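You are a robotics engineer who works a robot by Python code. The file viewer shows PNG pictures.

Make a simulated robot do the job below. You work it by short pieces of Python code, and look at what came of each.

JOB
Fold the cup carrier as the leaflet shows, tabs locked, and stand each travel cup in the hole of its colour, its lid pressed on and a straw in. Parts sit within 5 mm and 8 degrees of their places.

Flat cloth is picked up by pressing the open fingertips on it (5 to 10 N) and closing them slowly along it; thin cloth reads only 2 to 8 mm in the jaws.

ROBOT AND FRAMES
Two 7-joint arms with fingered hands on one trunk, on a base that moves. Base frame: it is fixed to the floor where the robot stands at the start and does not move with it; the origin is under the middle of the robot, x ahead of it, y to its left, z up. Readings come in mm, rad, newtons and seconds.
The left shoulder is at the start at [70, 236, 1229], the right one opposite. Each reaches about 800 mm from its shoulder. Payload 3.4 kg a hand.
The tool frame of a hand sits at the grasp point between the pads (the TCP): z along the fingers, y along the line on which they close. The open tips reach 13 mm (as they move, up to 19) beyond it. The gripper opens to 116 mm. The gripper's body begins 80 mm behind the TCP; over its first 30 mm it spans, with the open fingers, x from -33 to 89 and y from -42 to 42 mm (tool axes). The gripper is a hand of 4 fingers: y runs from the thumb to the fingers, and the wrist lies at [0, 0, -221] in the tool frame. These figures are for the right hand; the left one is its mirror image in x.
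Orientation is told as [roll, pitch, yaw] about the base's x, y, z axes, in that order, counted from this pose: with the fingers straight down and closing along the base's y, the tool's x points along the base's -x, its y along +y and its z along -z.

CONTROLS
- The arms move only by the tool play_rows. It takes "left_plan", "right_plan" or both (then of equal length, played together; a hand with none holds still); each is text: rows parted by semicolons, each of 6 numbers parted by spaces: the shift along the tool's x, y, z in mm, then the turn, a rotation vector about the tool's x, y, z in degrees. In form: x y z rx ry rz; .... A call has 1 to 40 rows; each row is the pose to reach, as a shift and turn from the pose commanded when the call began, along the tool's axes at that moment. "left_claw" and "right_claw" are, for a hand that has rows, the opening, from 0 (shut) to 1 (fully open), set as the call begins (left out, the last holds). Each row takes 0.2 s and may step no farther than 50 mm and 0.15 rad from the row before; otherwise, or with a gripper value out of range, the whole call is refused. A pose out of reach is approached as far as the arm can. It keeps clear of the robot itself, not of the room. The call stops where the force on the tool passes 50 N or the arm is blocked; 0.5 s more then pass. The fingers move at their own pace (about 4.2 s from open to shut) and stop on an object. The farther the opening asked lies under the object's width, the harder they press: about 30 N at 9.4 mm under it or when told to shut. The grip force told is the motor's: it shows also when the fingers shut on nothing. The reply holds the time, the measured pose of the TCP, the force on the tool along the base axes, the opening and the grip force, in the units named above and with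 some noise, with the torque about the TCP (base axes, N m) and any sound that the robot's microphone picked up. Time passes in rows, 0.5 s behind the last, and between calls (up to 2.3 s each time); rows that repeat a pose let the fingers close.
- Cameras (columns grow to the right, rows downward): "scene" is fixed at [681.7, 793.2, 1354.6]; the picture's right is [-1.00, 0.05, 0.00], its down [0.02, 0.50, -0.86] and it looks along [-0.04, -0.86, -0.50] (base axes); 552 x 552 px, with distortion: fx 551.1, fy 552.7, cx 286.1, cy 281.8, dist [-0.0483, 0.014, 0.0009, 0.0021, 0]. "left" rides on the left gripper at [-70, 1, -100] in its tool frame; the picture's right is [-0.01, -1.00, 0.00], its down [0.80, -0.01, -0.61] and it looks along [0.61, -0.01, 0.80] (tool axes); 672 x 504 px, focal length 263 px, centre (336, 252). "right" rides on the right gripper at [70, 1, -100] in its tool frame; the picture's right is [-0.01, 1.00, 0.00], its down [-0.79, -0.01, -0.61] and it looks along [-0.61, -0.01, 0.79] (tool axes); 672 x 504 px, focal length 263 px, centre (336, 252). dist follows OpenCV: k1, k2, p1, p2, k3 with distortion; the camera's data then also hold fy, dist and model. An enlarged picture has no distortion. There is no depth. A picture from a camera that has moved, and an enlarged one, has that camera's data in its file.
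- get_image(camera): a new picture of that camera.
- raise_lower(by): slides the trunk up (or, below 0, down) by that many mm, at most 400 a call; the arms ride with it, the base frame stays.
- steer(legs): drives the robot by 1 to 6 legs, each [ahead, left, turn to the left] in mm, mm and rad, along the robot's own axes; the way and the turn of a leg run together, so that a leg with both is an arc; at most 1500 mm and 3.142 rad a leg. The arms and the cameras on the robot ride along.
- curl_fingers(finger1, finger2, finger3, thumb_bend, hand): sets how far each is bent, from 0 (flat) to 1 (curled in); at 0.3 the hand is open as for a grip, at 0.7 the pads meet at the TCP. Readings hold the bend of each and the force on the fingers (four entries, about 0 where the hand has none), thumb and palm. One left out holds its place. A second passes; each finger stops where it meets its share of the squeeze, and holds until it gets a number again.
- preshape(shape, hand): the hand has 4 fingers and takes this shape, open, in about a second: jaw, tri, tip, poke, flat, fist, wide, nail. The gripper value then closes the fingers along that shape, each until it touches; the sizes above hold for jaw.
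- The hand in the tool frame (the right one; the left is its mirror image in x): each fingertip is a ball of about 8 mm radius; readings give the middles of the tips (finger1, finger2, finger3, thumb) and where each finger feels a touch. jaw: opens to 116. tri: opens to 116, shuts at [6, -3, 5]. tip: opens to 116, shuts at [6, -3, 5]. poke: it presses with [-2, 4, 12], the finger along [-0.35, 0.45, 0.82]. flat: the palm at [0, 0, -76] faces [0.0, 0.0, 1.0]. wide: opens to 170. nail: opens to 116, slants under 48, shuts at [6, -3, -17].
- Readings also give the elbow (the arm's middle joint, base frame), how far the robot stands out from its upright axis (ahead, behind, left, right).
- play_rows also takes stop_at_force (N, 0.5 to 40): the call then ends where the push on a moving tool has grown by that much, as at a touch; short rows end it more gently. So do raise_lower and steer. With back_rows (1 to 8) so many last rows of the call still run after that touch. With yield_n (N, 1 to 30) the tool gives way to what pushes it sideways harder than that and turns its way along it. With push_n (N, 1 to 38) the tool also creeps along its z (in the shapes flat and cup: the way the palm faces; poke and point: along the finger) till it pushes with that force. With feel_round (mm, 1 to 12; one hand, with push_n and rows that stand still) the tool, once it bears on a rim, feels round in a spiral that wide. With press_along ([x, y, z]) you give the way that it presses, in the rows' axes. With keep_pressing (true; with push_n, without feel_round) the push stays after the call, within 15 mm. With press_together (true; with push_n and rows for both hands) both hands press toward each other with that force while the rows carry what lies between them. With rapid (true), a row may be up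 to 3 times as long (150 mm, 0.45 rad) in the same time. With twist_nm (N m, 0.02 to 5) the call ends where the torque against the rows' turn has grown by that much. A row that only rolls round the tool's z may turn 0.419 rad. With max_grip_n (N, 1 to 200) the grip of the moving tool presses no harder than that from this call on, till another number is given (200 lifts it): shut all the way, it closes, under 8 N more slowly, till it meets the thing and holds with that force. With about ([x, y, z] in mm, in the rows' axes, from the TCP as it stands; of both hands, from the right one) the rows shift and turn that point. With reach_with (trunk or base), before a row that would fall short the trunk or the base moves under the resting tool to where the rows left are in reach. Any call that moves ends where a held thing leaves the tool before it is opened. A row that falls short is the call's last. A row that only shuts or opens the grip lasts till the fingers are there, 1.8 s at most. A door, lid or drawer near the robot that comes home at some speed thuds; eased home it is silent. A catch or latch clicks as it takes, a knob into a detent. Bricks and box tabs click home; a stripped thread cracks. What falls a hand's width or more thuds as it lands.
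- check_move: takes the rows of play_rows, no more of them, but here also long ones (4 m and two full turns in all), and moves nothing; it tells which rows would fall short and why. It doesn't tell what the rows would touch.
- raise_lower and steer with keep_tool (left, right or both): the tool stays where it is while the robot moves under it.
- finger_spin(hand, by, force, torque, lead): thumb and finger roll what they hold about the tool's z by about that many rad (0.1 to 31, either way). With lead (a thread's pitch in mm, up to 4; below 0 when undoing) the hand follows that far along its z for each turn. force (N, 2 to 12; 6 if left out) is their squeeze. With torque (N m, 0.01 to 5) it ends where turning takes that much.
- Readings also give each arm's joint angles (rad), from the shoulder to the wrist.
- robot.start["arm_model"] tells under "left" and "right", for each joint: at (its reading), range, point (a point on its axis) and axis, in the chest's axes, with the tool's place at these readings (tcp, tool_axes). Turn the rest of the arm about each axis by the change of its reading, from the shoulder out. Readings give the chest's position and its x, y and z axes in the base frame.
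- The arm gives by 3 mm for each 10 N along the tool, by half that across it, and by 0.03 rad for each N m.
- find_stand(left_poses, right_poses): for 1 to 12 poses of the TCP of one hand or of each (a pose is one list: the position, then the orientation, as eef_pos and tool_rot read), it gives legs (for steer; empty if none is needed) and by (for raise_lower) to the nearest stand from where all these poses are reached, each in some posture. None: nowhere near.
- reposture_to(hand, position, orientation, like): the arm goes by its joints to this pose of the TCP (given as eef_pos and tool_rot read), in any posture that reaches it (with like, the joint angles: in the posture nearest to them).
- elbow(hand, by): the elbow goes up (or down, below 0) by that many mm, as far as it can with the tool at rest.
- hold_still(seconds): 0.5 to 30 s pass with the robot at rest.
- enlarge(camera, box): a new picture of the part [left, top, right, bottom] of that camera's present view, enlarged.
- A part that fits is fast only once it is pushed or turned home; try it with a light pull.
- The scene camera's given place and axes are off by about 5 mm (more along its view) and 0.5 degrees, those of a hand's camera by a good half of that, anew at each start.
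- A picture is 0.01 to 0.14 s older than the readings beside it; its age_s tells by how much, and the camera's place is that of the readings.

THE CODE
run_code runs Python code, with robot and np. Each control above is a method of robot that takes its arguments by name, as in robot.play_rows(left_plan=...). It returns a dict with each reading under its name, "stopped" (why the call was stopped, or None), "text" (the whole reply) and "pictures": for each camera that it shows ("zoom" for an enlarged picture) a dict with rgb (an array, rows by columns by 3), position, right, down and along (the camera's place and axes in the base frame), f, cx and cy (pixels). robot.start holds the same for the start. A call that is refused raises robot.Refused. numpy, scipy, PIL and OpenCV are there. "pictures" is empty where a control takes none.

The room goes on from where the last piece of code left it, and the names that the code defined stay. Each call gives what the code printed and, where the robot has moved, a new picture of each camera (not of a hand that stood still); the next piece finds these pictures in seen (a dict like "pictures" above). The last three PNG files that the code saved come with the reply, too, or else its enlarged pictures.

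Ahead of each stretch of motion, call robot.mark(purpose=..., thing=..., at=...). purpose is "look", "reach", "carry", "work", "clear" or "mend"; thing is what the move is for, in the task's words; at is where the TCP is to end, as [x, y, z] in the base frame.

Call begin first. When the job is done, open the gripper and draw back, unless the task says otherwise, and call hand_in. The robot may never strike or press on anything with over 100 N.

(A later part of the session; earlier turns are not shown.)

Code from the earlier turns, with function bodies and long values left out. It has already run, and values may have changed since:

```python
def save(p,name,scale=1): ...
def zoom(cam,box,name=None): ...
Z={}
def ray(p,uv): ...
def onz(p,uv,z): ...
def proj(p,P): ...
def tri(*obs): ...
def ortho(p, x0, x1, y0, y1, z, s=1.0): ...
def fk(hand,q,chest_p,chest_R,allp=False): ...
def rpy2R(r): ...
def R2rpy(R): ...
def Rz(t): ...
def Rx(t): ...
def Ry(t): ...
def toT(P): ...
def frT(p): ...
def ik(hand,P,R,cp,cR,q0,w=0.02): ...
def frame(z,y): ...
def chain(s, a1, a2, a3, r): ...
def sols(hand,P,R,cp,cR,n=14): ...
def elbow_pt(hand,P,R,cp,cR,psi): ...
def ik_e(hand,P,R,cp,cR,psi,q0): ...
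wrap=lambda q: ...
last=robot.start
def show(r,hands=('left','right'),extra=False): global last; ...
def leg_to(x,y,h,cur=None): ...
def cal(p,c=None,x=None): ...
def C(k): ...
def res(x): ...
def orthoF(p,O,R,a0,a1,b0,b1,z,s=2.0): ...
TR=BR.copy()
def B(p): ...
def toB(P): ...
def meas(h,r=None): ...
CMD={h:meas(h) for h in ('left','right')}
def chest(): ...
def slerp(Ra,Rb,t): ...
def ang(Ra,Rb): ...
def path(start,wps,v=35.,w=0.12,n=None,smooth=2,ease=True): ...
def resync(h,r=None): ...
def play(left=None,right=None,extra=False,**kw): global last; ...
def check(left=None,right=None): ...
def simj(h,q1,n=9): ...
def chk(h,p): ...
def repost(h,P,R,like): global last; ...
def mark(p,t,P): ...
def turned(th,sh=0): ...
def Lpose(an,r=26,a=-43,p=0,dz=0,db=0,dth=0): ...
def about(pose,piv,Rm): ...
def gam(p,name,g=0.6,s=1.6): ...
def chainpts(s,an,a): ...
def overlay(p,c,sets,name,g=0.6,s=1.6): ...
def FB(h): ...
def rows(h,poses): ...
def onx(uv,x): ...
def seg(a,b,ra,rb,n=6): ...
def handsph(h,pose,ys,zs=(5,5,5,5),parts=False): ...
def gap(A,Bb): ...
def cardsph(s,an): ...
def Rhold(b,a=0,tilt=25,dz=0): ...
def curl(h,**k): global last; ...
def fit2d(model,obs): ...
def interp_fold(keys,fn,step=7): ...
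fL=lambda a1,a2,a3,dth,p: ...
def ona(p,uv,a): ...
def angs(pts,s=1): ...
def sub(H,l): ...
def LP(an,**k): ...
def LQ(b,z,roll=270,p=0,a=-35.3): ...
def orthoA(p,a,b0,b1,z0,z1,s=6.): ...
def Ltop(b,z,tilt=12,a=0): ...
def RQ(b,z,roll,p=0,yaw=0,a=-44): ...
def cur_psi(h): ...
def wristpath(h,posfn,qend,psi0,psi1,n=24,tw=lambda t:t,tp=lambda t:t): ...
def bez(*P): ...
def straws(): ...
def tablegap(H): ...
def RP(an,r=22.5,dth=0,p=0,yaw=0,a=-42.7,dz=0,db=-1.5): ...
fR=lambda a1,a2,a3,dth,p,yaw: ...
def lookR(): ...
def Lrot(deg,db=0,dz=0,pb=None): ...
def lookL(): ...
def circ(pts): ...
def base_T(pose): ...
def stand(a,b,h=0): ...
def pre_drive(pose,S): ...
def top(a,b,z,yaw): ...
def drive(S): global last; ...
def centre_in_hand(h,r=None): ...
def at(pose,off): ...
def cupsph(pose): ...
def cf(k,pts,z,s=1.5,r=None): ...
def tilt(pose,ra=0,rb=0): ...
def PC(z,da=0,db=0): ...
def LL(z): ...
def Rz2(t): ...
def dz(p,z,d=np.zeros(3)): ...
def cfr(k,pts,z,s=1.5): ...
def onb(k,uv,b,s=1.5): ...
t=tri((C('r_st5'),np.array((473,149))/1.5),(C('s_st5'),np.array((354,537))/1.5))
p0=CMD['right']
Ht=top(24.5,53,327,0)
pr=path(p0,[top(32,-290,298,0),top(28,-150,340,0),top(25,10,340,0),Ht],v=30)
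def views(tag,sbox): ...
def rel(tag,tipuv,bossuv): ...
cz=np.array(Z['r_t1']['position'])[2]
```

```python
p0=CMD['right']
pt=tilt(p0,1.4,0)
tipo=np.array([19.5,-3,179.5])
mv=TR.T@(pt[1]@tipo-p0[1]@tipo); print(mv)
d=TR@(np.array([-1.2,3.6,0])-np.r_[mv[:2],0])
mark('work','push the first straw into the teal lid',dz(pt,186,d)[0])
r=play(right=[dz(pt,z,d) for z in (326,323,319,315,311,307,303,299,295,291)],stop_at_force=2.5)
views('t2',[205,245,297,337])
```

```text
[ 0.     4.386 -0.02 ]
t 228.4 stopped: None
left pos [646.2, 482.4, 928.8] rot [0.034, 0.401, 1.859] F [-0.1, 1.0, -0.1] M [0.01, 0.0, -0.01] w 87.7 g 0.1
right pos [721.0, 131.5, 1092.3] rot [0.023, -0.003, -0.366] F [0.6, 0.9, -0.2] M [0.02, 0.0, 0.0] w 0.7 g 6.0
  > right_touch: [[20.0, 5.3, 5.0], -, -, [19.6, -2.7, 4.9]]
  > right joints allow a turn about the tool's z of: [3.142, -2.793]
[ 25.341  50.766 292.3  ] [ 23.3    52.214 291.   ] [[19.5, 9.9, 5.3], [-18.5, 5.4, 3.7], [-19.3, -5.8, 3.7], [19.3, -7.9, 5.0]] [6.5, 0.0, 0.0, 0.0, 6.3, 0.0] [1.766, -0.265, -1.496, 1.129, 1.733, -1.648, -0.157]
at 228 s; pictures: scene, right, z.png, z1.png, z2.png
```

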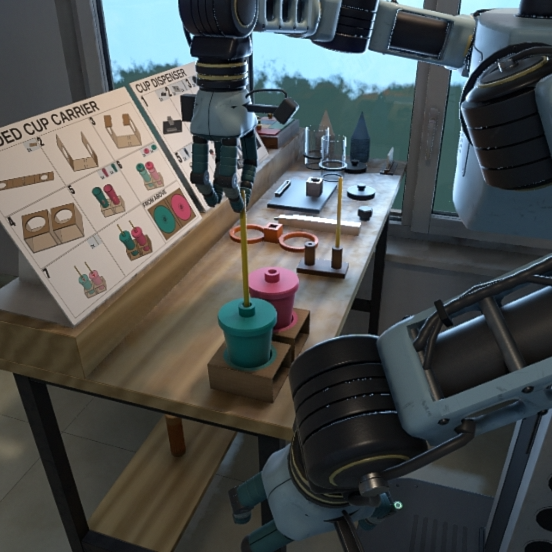

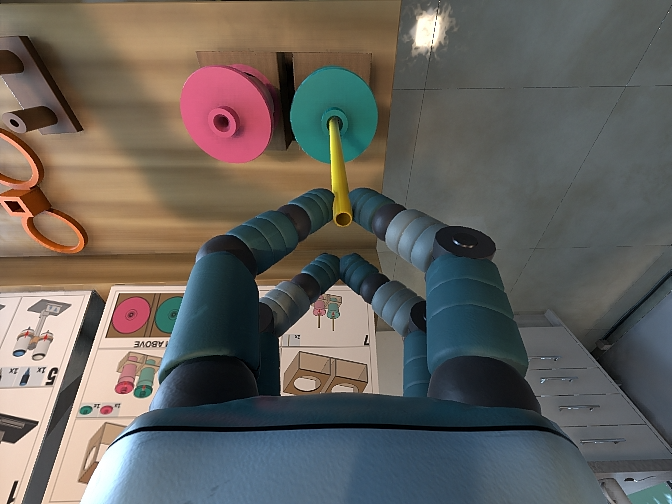

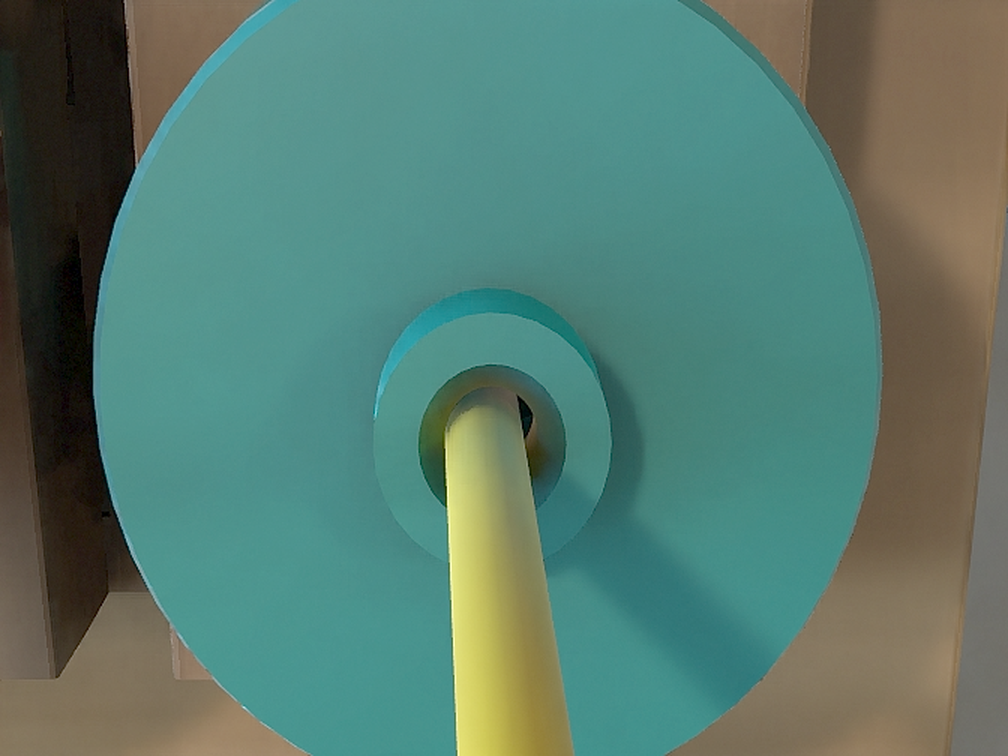

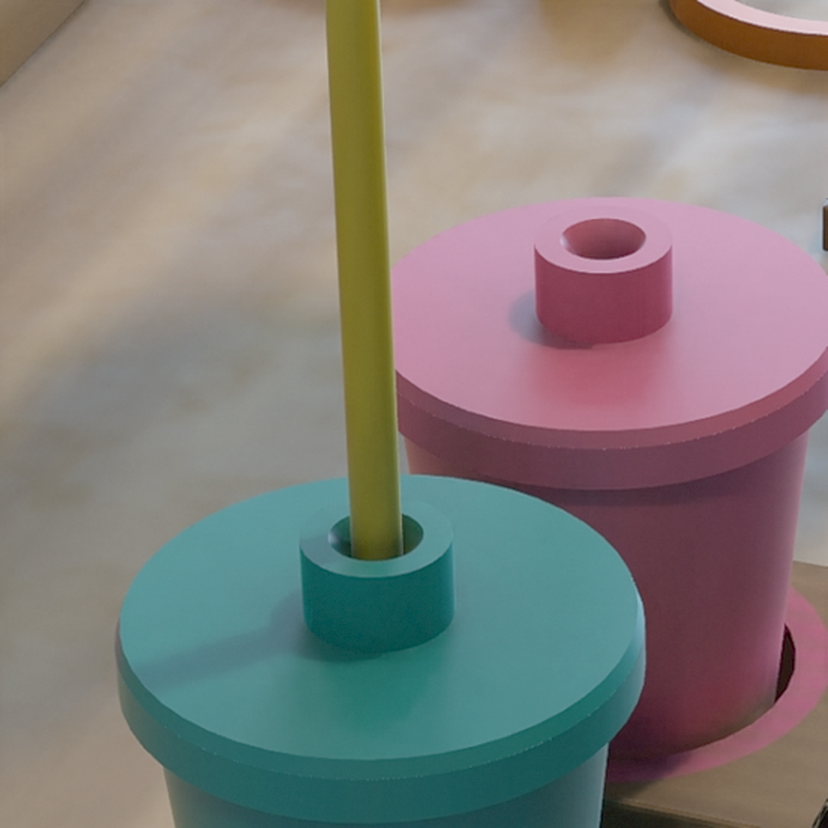

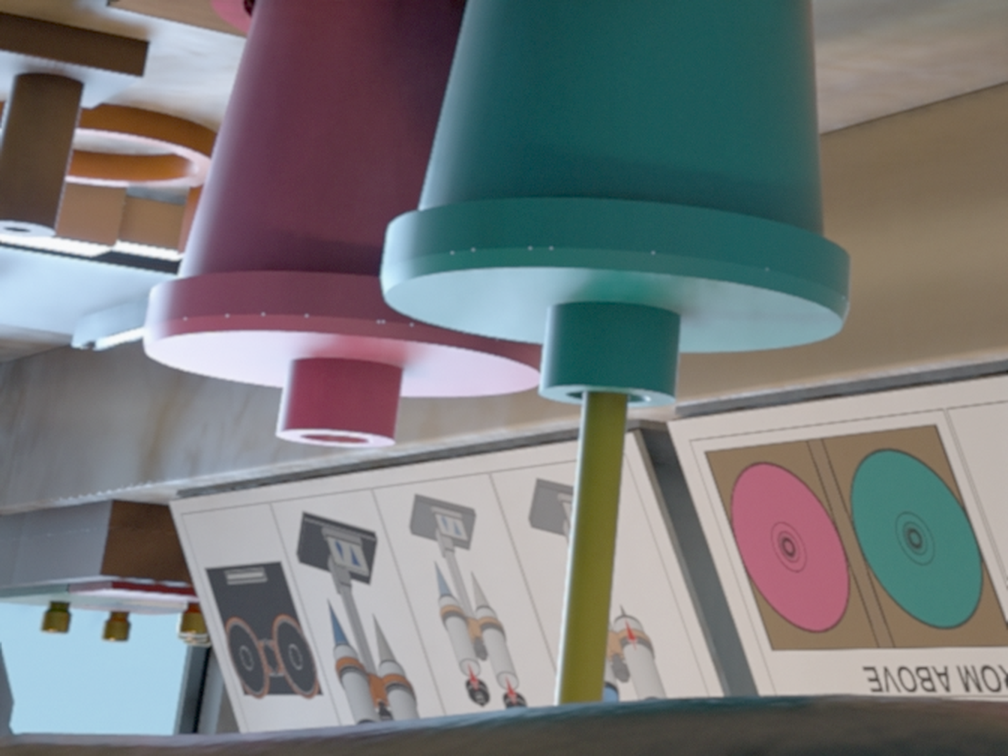

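```python
p0=CMD['right']; d=TR@np.array([0,0.9,0])
zs=list(np.arange(286,195,-5.))+[192,189,187,185,183,181,179]
r=play(right=[dz(p0,z,d) for z in zs],stop_at_force=2.5)
views('t3',[205,225,317,337])
```

```text
t 234.2 stopped: stopped in row 26 (right hand): the force on the tool changed by as much as was asked; the commanded pose now lies on the row's line, as far along as the tool got
left pos [646.4, 482.5, 928.7] rot [0.034, 0.401, 1.859] F [0.0, 0.7, 0.5] M [0.0, -0.04, 0.04] w 87.7 g 0.0
right pos [720.1, 132.3, 985.5] rot [0.022, -0.001, -0.361] F [0.3, 0.0, -0.2] M [0.0, 0.0, -0.01] w 0.1 g 6.0
  > right_touch: [[20.9, 3.3, 5.1], -, -, [20.1, -3.5, 4.9]]
  > right joints allow a turn about the tool's z of: [3.142, -2.793]
  > stopped in row 26 (right hand): the force on the tool changed by as much as was asked; the commanded pose now lies on the row's line, as far along as the tool got
[ 24.215  51.195 185.5  ] [ 24.173  51.178 185.56 ] [[19.5, 9.9, 5.3], [-18.5, 5.4, 3.7], [-19.3, -5.8, 3.7], [18.9, -8.9, 4.6]] [6.7, 0.0, 0.1, 0.0, 6.6, 0.0] [1.588, -0.257, -1.653, 1.18, 1.623, -1.471, -0.134]
at 234 s; pictures: scene, right, z.png, z1.png, z2.png
```

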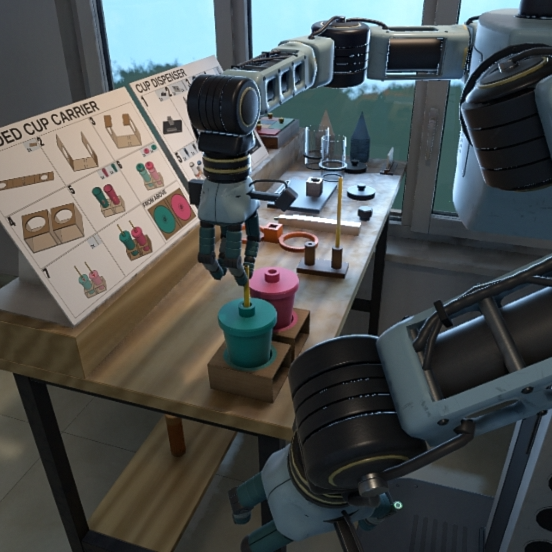

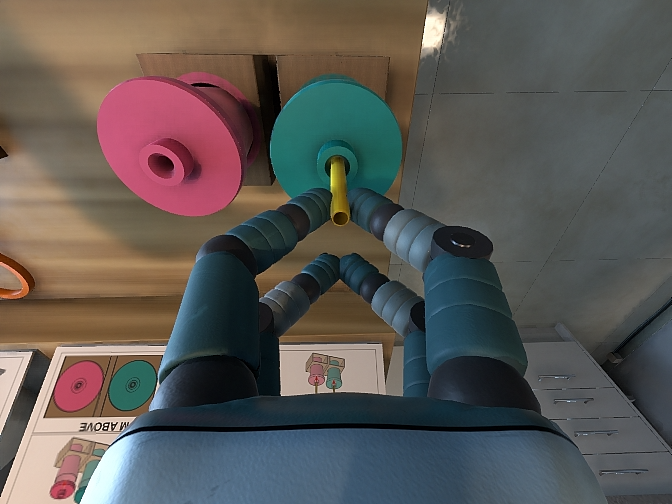

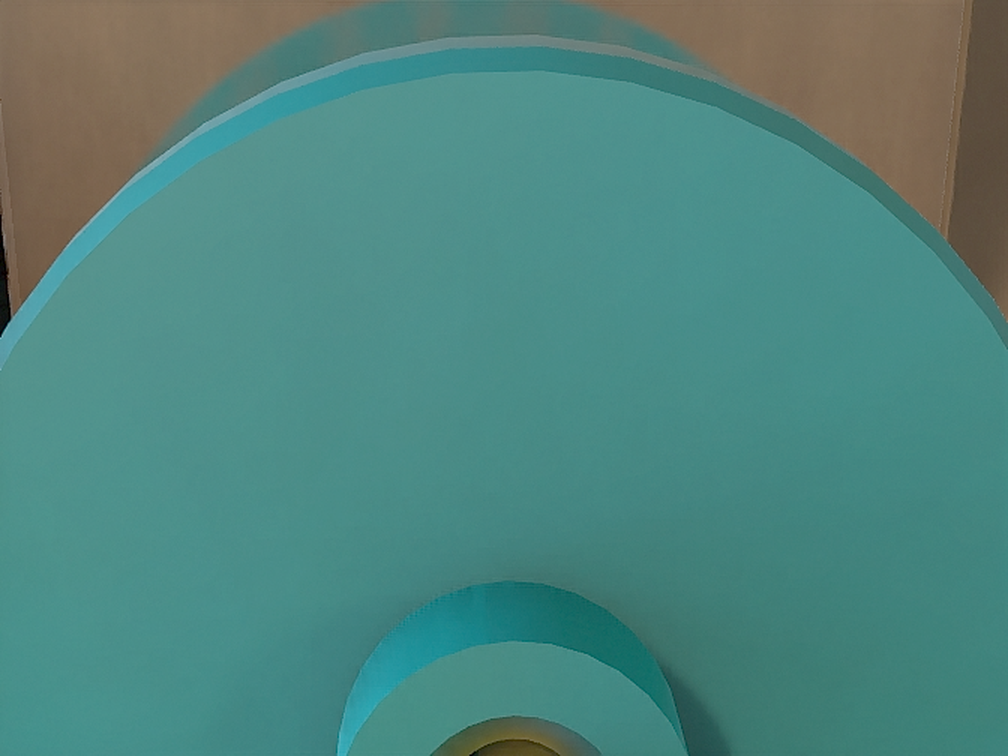

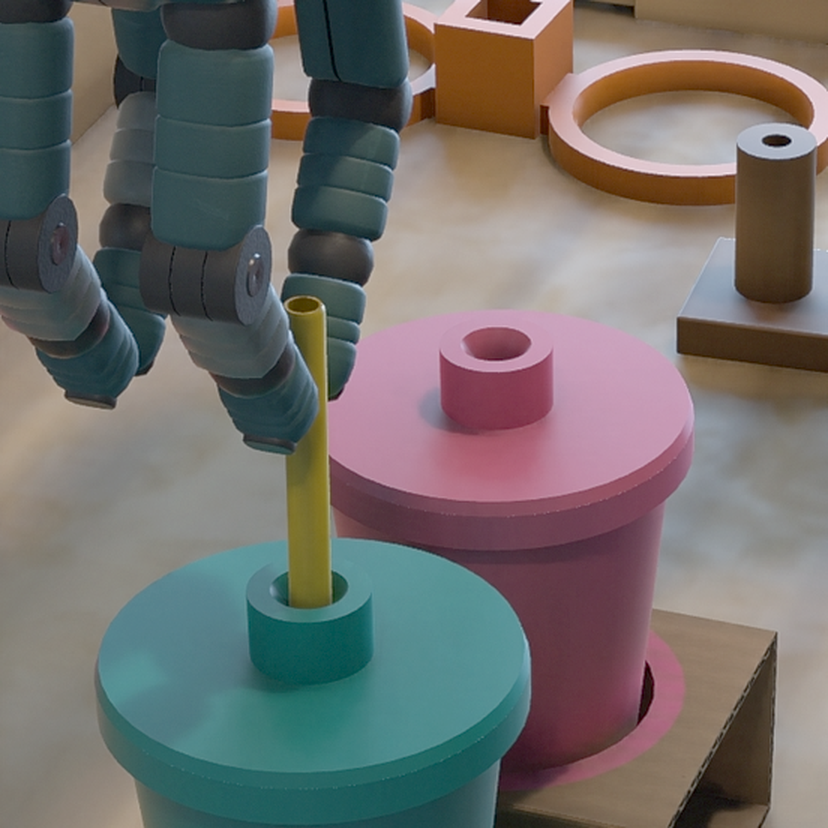

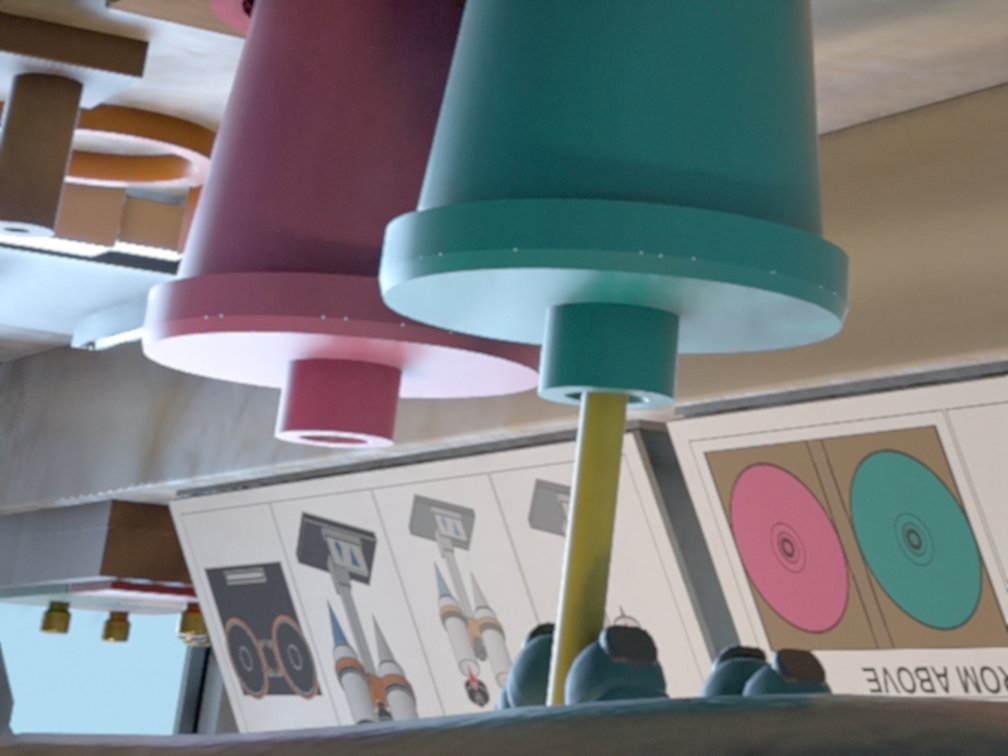

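```python
p0=CMD['right']
Rs=top(-23.5,-315.5,226,0)
pr=path(dz(p0,228),[top(22,25,250,0),top(-20,-285,252,0),Rs],v=38)
pr=[p0]*4+[dz(p0,190),dz(p0,205),dz(p0,228)]+pr
print(len(pr),chk('right',pr))
mark('reach','second straw',dz(Rs,190)[0])
r=play(right=pr,right_claw=0.19)
z=zoom('right',[250,110,430,245]); Z['r_su2']=z
gam(z,'z.png',0.6,1.5)
z=zoom('scene',[290,140,390,240]); Z['s_su2']=z
gam(z,'z1.png',0.6,1.5)
print(toT(np.array(last['right_eef_pos'])),last['right_fingertips'])
```

```text
19 every row is in reach
t 239.3 stopped: None
left pos [645.9, 482.0, 929.1] rot [0.034, 0.401, 1.859] F [-1.5, 0.5, 1.0] M [0.01, 0.02, 0.0] w 87.7 g 0.1
right pos [545.2, -191.8, 1025.8] rot [0.003, -0.001, -0.36] F [0.0, -1.0, -0.8] M [0.0, -0.03, 0.0] w 22.6 g 0.0
  > right joints allow a turn about the tool's z of: [3.316, -2.618]
[ -24.196 -313.891  225.8  ] [[19.2, 19.1, 5.0], [-19.4, 19.0, 4.7], [-18.7, -18.6, 4.2], [19.2, -18.7, 4.8]]
at 239 s; pictures: scene, right, z.png, z1.png
```

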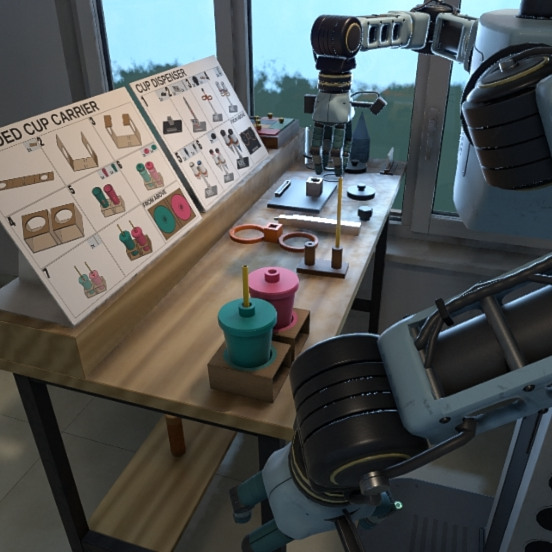

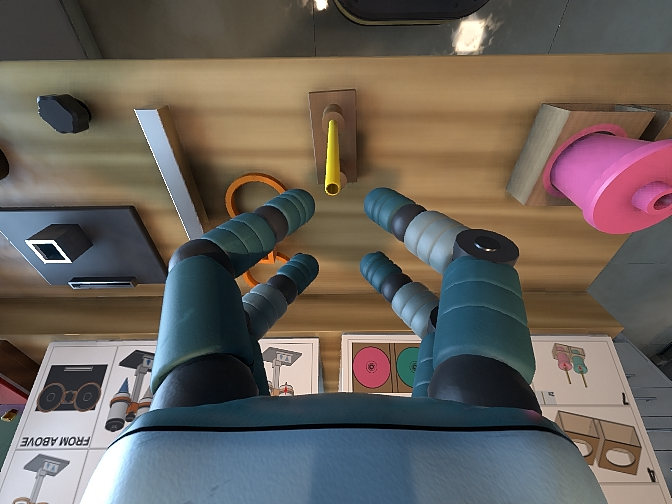

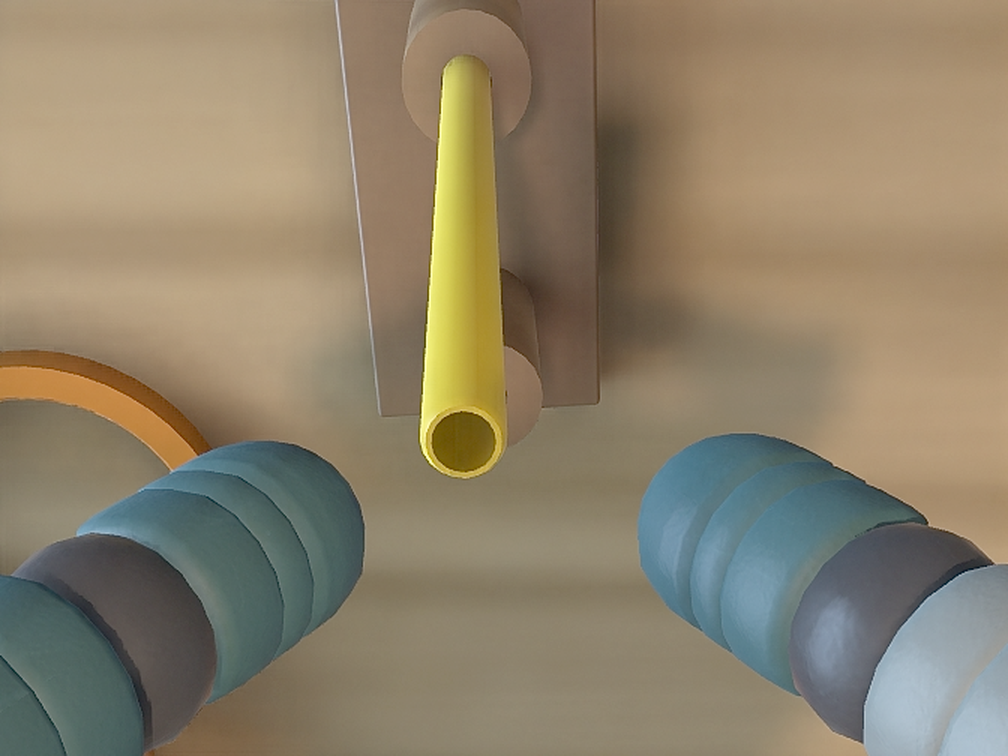

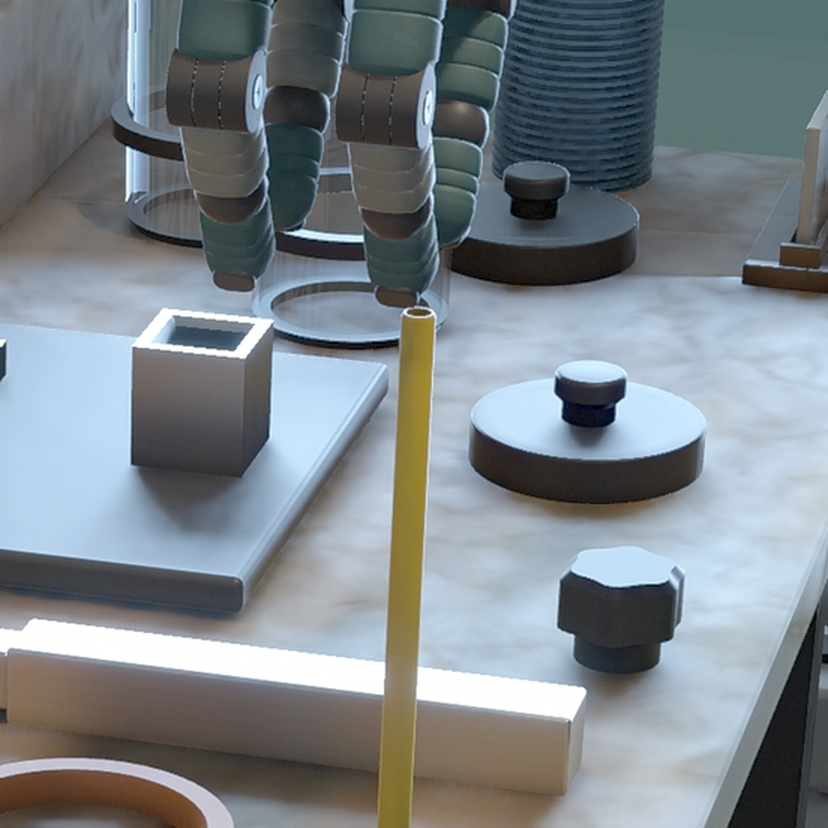

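```python
cam=np.array(Z['r_su2']['position']); zt=cam[2]-105
f1=toT(onz(C('r_su2'),np.array((276,531))/1.5,zt)); f2=toT(onz(C('r_su2'),np.array((728,524))/1.5,zt)); fm=(f1+f2)/2
st=toT(onz(C('r_su2'),np.array((464,441))/1.5,999.5)); print(fm,st,st-fm)
print('scene straw',onb('s_su2',(419,313),-315.5),'near tip',onb('s_su2',(402,272),-313+19),'far tip',onb('s_su2',(442,215),-313-19))
p0=CMD['right']; d=TR@np.array([np.clip(st[0]-fm[0],-1.5,1.5)*0.7,(st-fm)[1]+0.9,0])
r=play(right=[dz(p0,z,d) for z in (219,205,194,190)])
z=zoom('right',[270,150,410,255]); Z['r_su3']=z
gam(z,'z.png',0.6,1.5)
z=zoom('scene',[290,140,382,232]); Z['s_su3']=z
gam(z,'z1.png',0.6,1.5)
print(toT(np.array(last['right_eef_pos'])))
```

```text
[ -41.076 -312.565  218.8  ] [ -39.942 -315.679  199.5  ] [  1.134  -3.114 -19.3  ]
scene straw [ -40.5 -315.5  199. ] near tip [ -40.7 -294.   215.7] far tip [ -41.1 -332.   216.6]
t 240.6 stopped: None
left pos [646.0, 482.0, 929.0] rot [0.034, 0.401, 1.859] F [0.5, 1.0, 1.2] M [0.0, -0.02, 0.0] w 87.7 g 0.1
right pos [545.3, -194.0, 989.5] rot [0.001, 0.001, -0.364] F [-0.3, 0.0, 0.7] M [0.02, -0.01, 0.02] w 22.6 g 0.1
  > right joints allow a turn about the tool's z of: [3.316, -2.618]
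[ -23.321 -315.912  189.5  ]
at 241 s; pictures: scene, right, z.png, z1.png
```

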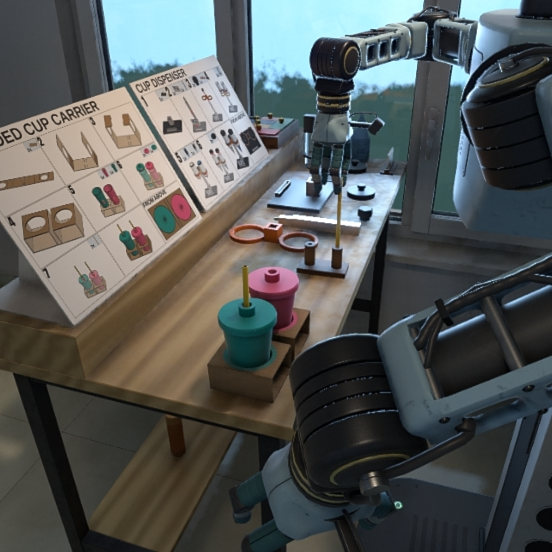

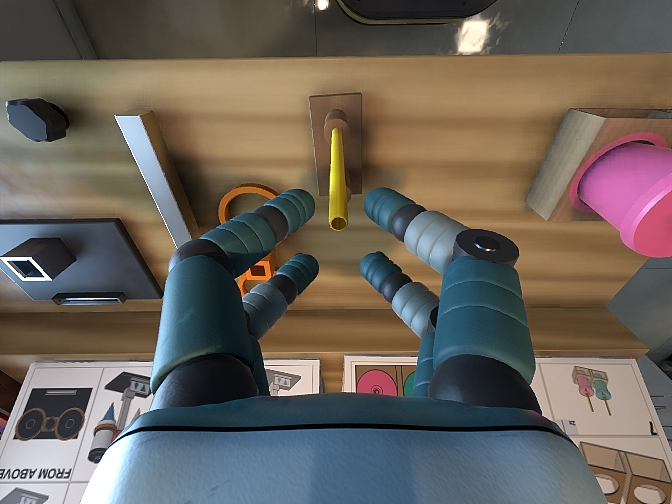

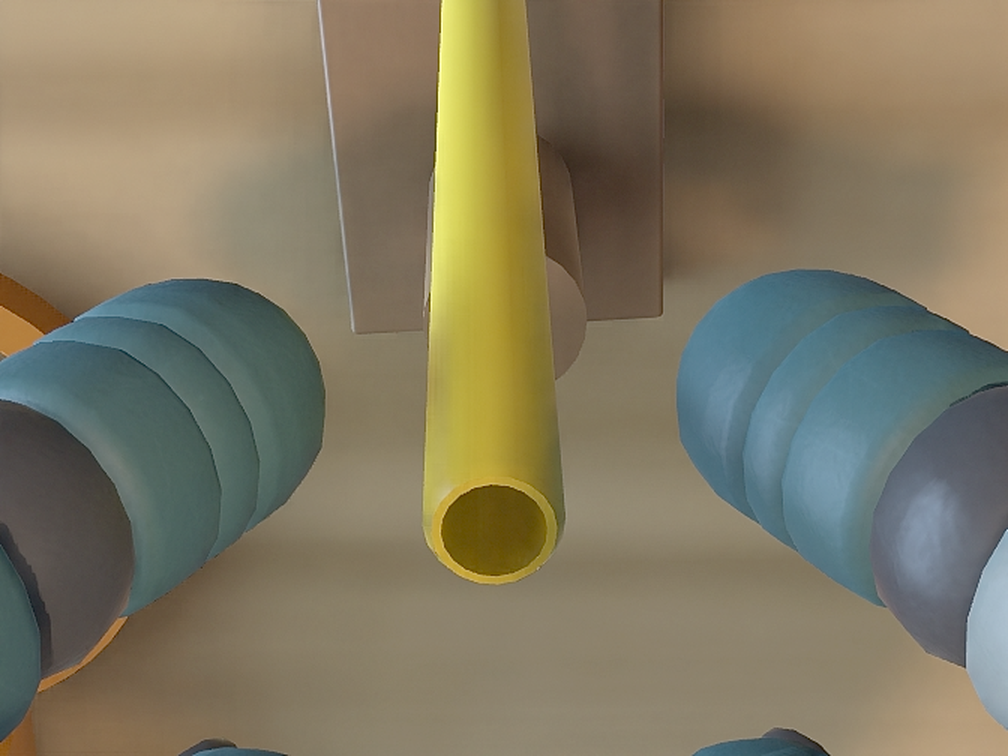

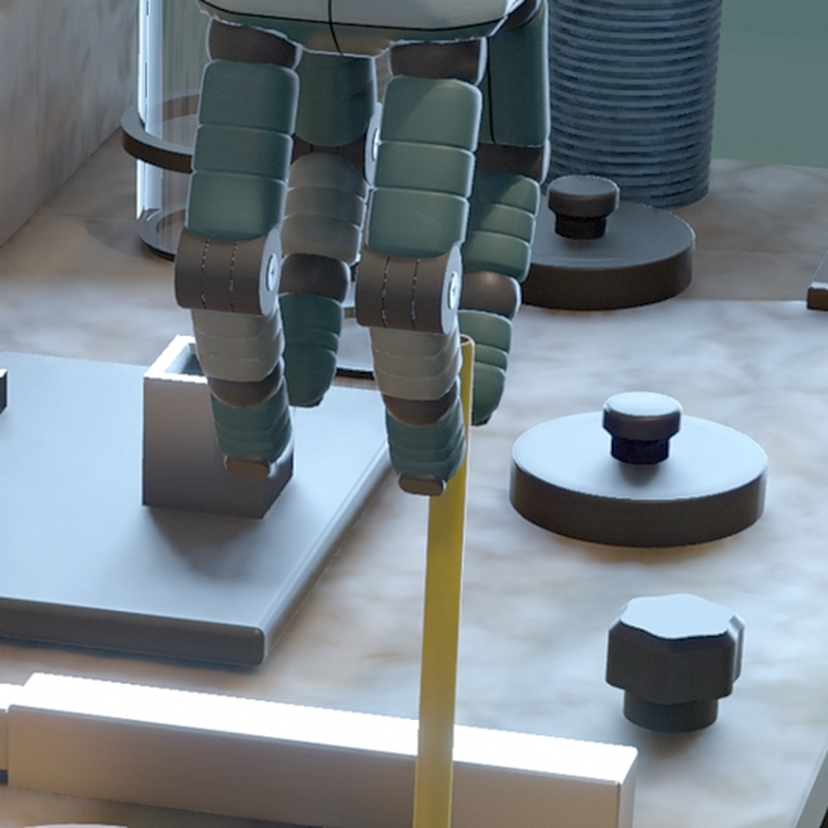

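```python
p0=CMD['right']
r=play(right=[p0]*6,right_claw=0.0,max_grip_n=6)
print(last['right_fingertips'],last['right_finger forces'])
ff=last['right_finger forces']
if ff[0]>4 and ff[4]>4:
    mark('carry','second straw to the pink cup',top(22,-47,325,0)[0])
    r=play(right=[dz(p0,z) for z in (194,201,210,220,230,240,249)])
z=zoom('right',[270,90,410,245]); Z['r_su5']=z
gam(z,'z.png',0.6,1.5)
z=zoom('scene',[260,160,380,280]); Z['s_su5']=z
gam(z,'z1.png',0.6,1.5)
print(toT(np.array(last['right_eef_pos'])),last['right_fingertips'],last['right_finger forces'])
```

```text
t 243.2 stopped: None
left pos [646.0, 482.0, 929.0] rot [0.034, 0.401, 1.859] F [-0.3, 0.5, 0.5] M [-0.01, -0.02, 0.03] w 87.7 g 0.1
right pos [545.3, -193.7, 989.2] rot [0.001, 0.001, -0.364] F [-0.2, 0.9, 0.6] M [-0.01, 0.01, 0.0] w 1.0 g 5.6
  > left_mean force: [0.13, 0.25, -0.17]
  > right_mean force: [0.19, -0.03, 0.11]
  > right_touch: [[19.1, 5.1, 5.4], -, -, [19.3, -2.9, 4.4]]
  > right joints allow a turn about the tool's z of: [3.316, -2.618]
[[19.2, 10.3, 4.7], [-19.6, 4.3, 3.8], [-19.0, -7.7, 3.9], [18.6, -9.2, 4.8]] [6.6, 0.1, 0.1, 0.0, 6.6, 0.1]
t 245.1 stopped: None
left pos [646.0, 482.1, 929.0] rot [0.034, 0.401, 1.859] F [0.4, 0.3, 0.1] M [0.01, 0.01, 0.03] w 87.7 g 0.1
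right pos [545.2, -192.5, 1048.4] rot [0.001, -0.001, -0.364] F [0.4, 0.8, 0.7] M [0.0, 0.0, -0.02] w 1.0 g 6.0
  > right_touch: [[19.0, 5.0, 4.5], -, -, [18.6, -3.0, 4.9]]
  > right joints allow a turn about the tool's z of: [3.316, -2.618]
[ -23.947 -314.545  248.4  ] [[19.2, 10.3, 4.7], [-19.6, 4.3, 3.8], [-19.0, -7.7, 3.9], [18.6, -9.2, 4.8]] [6.5, 0.0, 0.0, 0.0, 6.7, 0.0]
at 245 s; pictures: scene, right, z.png, z1.png
```

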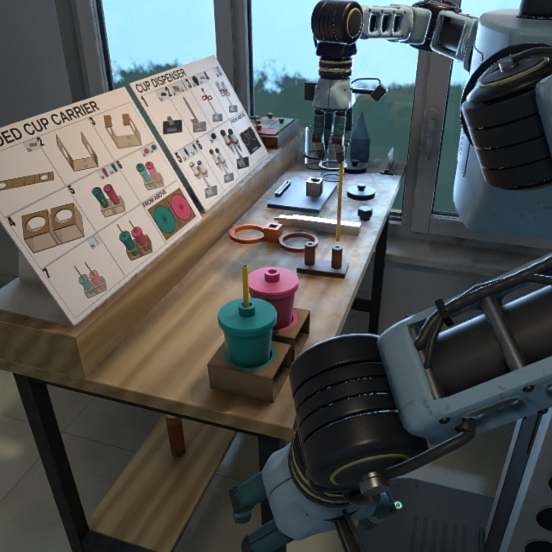

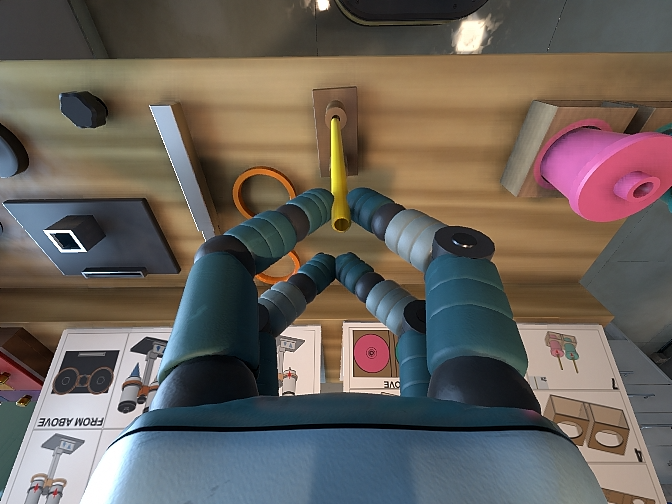

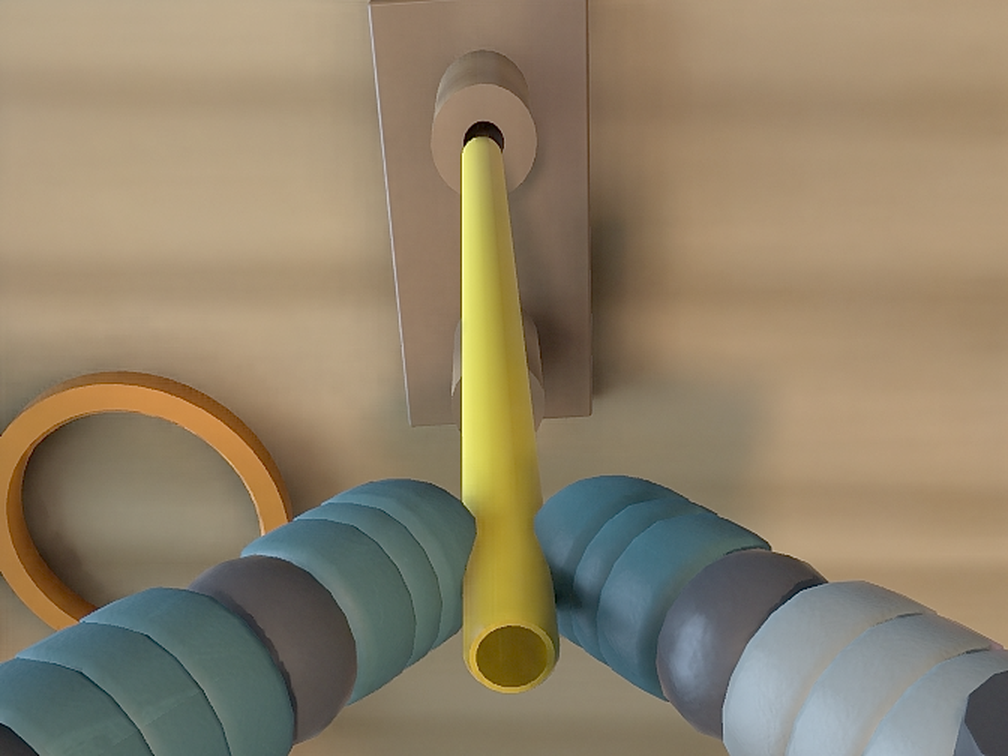

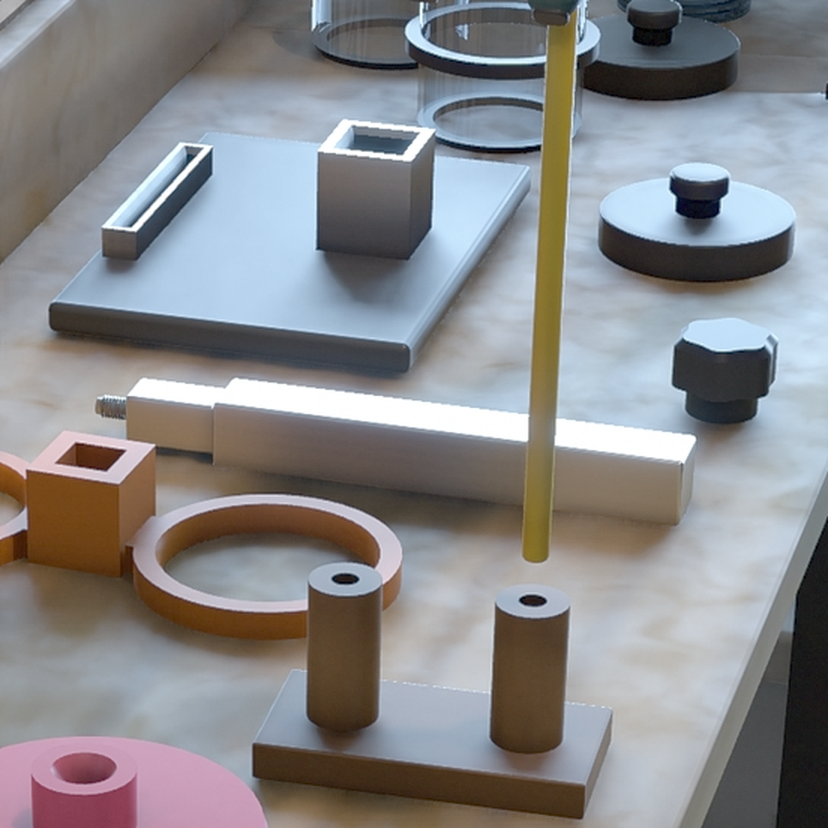

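```python
p0=CMD['right']
Hp=tilt(top(20.5,-49,326,0),0.7,0)
pr=path(p0,[top(-20,-292,298,0),top(2,-160,338,0),top(16,-78,337,0),Hp],v=30)
print(len(pr),chk('right',pr+path(Hp,[dz(Hp,180)],n=8)))
r=play(right=pr)
views('p1',[225,215,317,307])
```

```text
12 every row is in reach
t 248.0 stopped: None
left pos [646.1, 482.3, 928.9] rot [0.034, 0.401, 1.859] F [0.5, -0.4, -0.3] M [0.02, 0.0, 0.0] w 87.7 g 0.0
right pos [680.9, 41.7, 1125.7] rot [0.01, 0.002, -0.363] F [-1.0, -0.4, -0.3] M [0.01, -0.05, 0.03] w 1.0 g 6.5
  > right_touch: [[19.5, 5.0, 4.9], -, -, [18.2, -2.9, 4.1]]
  > right joints allow a turn about the tool's z of: [3.491, -2.793]
[ 19.743 -47.421 325.7  ] [ 20.5 -49.  326. ] [[19.2, 10.3, 4.7], [-19.6, 4.3, 3.8], [-19.0, -7.7, 3.9], [18.6, -9.2, 4.8]] [6.3, 0.0, 0.0, 0.1, 6.4, 0.1] [1.85, 0.103, -1.487, 1.543, 1.848, -1.677, -0.098]
at 248 s; pictures: scene, right, z.png, z1.png, z2.png
```

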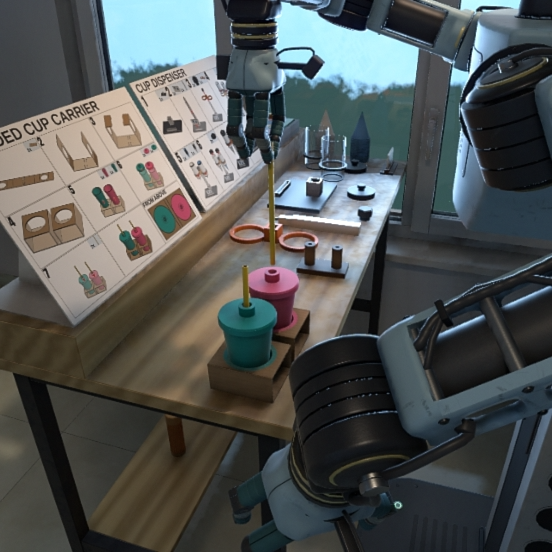

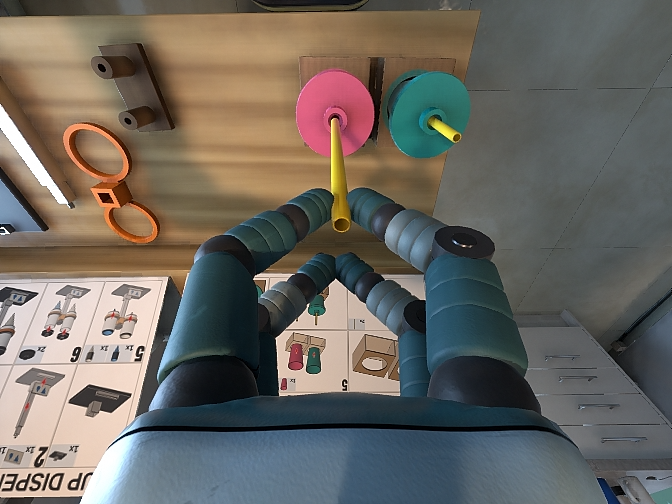

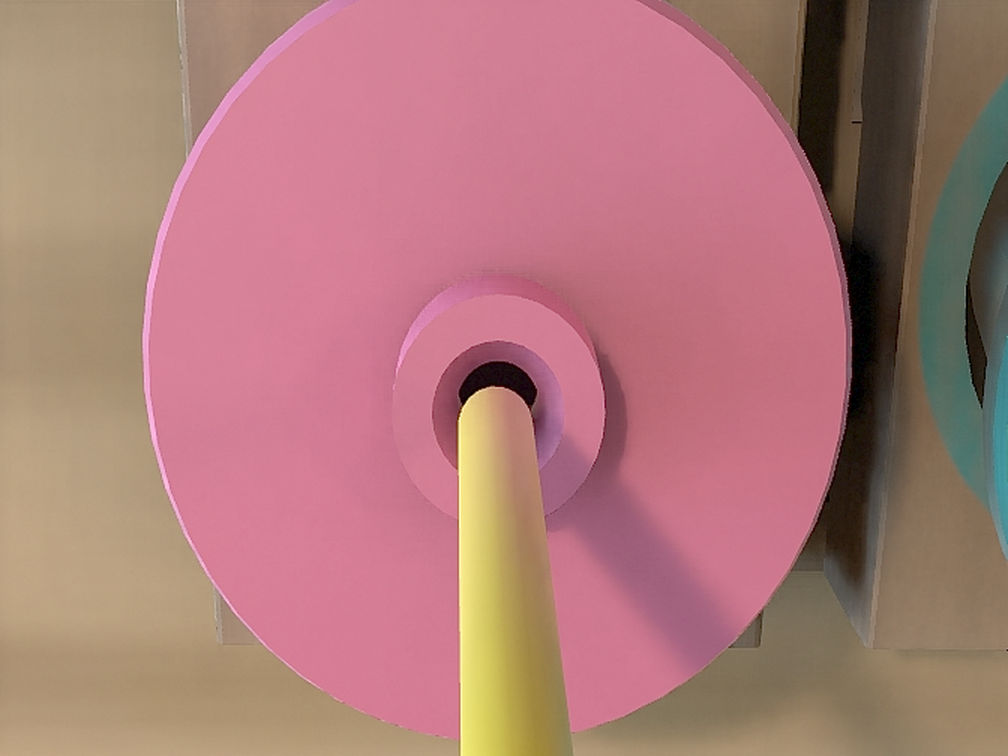

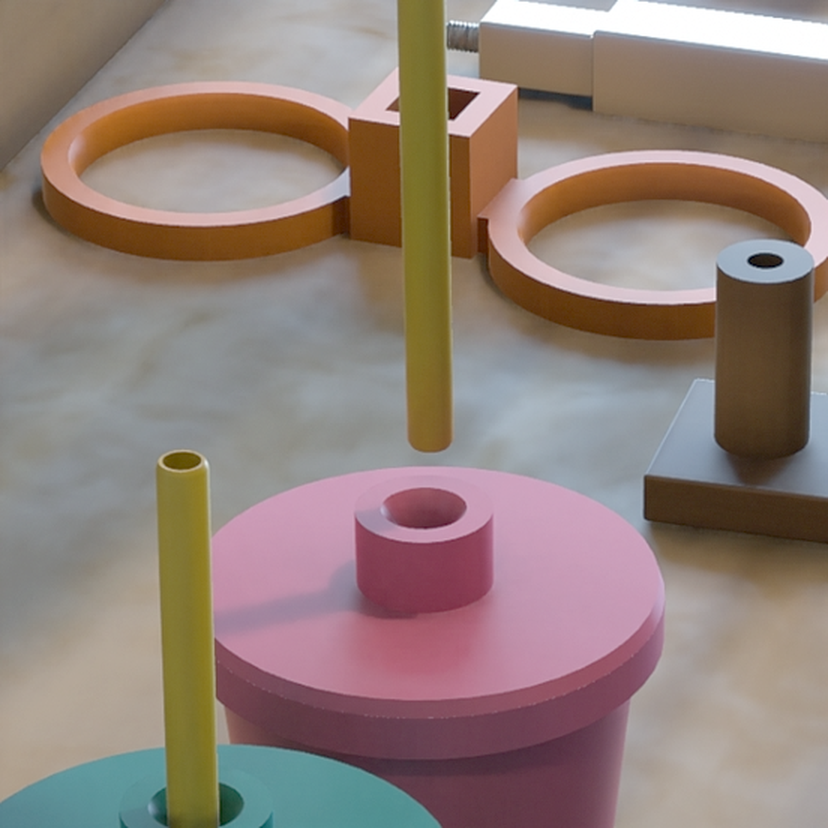

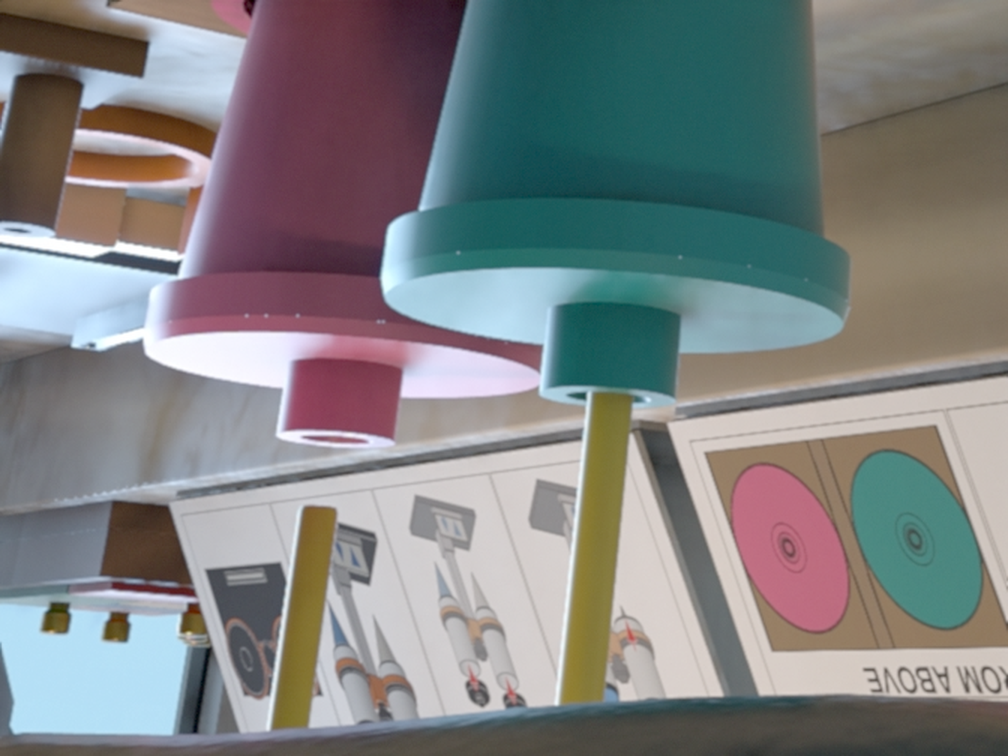

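```python
dd=rel('p1',[(496,426),(430,441),(319,510)],[(498,414),(424,508),(336,438)])
assert np.hypot(dd[0],dd[1])<3
p0=CMD['right']; d=TR@np.array([dd[0]*0.8,dd[1]+0.5,0]); d2=d+TR@np.array([0,0.6,0])
mark('work','push the second straw into the pink lid',dz(p0,186,d)[0])
zs=[324,320,316,312,308,304]+list(np.arange(299,195,-5.))+[194,190,187,185,183,181,179]
r=play(right=[dz(p0,z,d if z>280 else d2) for z in zs],stop_at_force=2.5)
views('p2',[205,215,317,327])
```

```text
tip [  0.9 -47.8 147.7] [2.6, 1.4, 3.9] boss [  2.3 -47.6 134.2] [2.7, 1.4, 3.9] d [  1.35   0.23 -13.46]
t 255.3 stopped: stopped in row 34 (right hand): the force on the tool changed by as much as was asked; the commanded pose now lies on the row's line, as far along as the tool got
left pos [646.4, 482.5, 928.7] rot [0.034, 0.401, 1.859] F [-0.2, -0.6, 0.5] M [0.0, -0.02, 0.0] w 87.7 g 0.1
right pos [684.0, 42.4, 984.1] rot [0.012, 0.002, -0.363] F [-0.1, 0.2, 2.1] M [0.01, 0.03, 0.0] w 0.3 g 5.8
  > right_touch: [[19.2, 4.6, 5.7], -, -, [18.5, -4.2, 5.1]]
  > right joints allow a turn about the tool's z of: [3.491, -2.793]
  > stopped in row 34 (right hand): the force on the tool changed by as much as was asked; the commanded pose now lies on the row's line, as far along as the tool got
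[ 22.392 -45.666 184.1  ] [ 22.416 -45.685 183.47 ] [[18.6, 9.4, 5.1], [-19.6, 4.3, 3.8], [-19.0, -7.7, 3.9], [18.9, -10.2, 5.5]] [6.9, 0.0, 0.0, 0.0, 7.3, 0.0] [1.639, 0.101, -1.7, 1.611, 1.635, -1.433, -0.066]
at 255 s; pictures: scene, right, z.png, z1.png, z2.png
```

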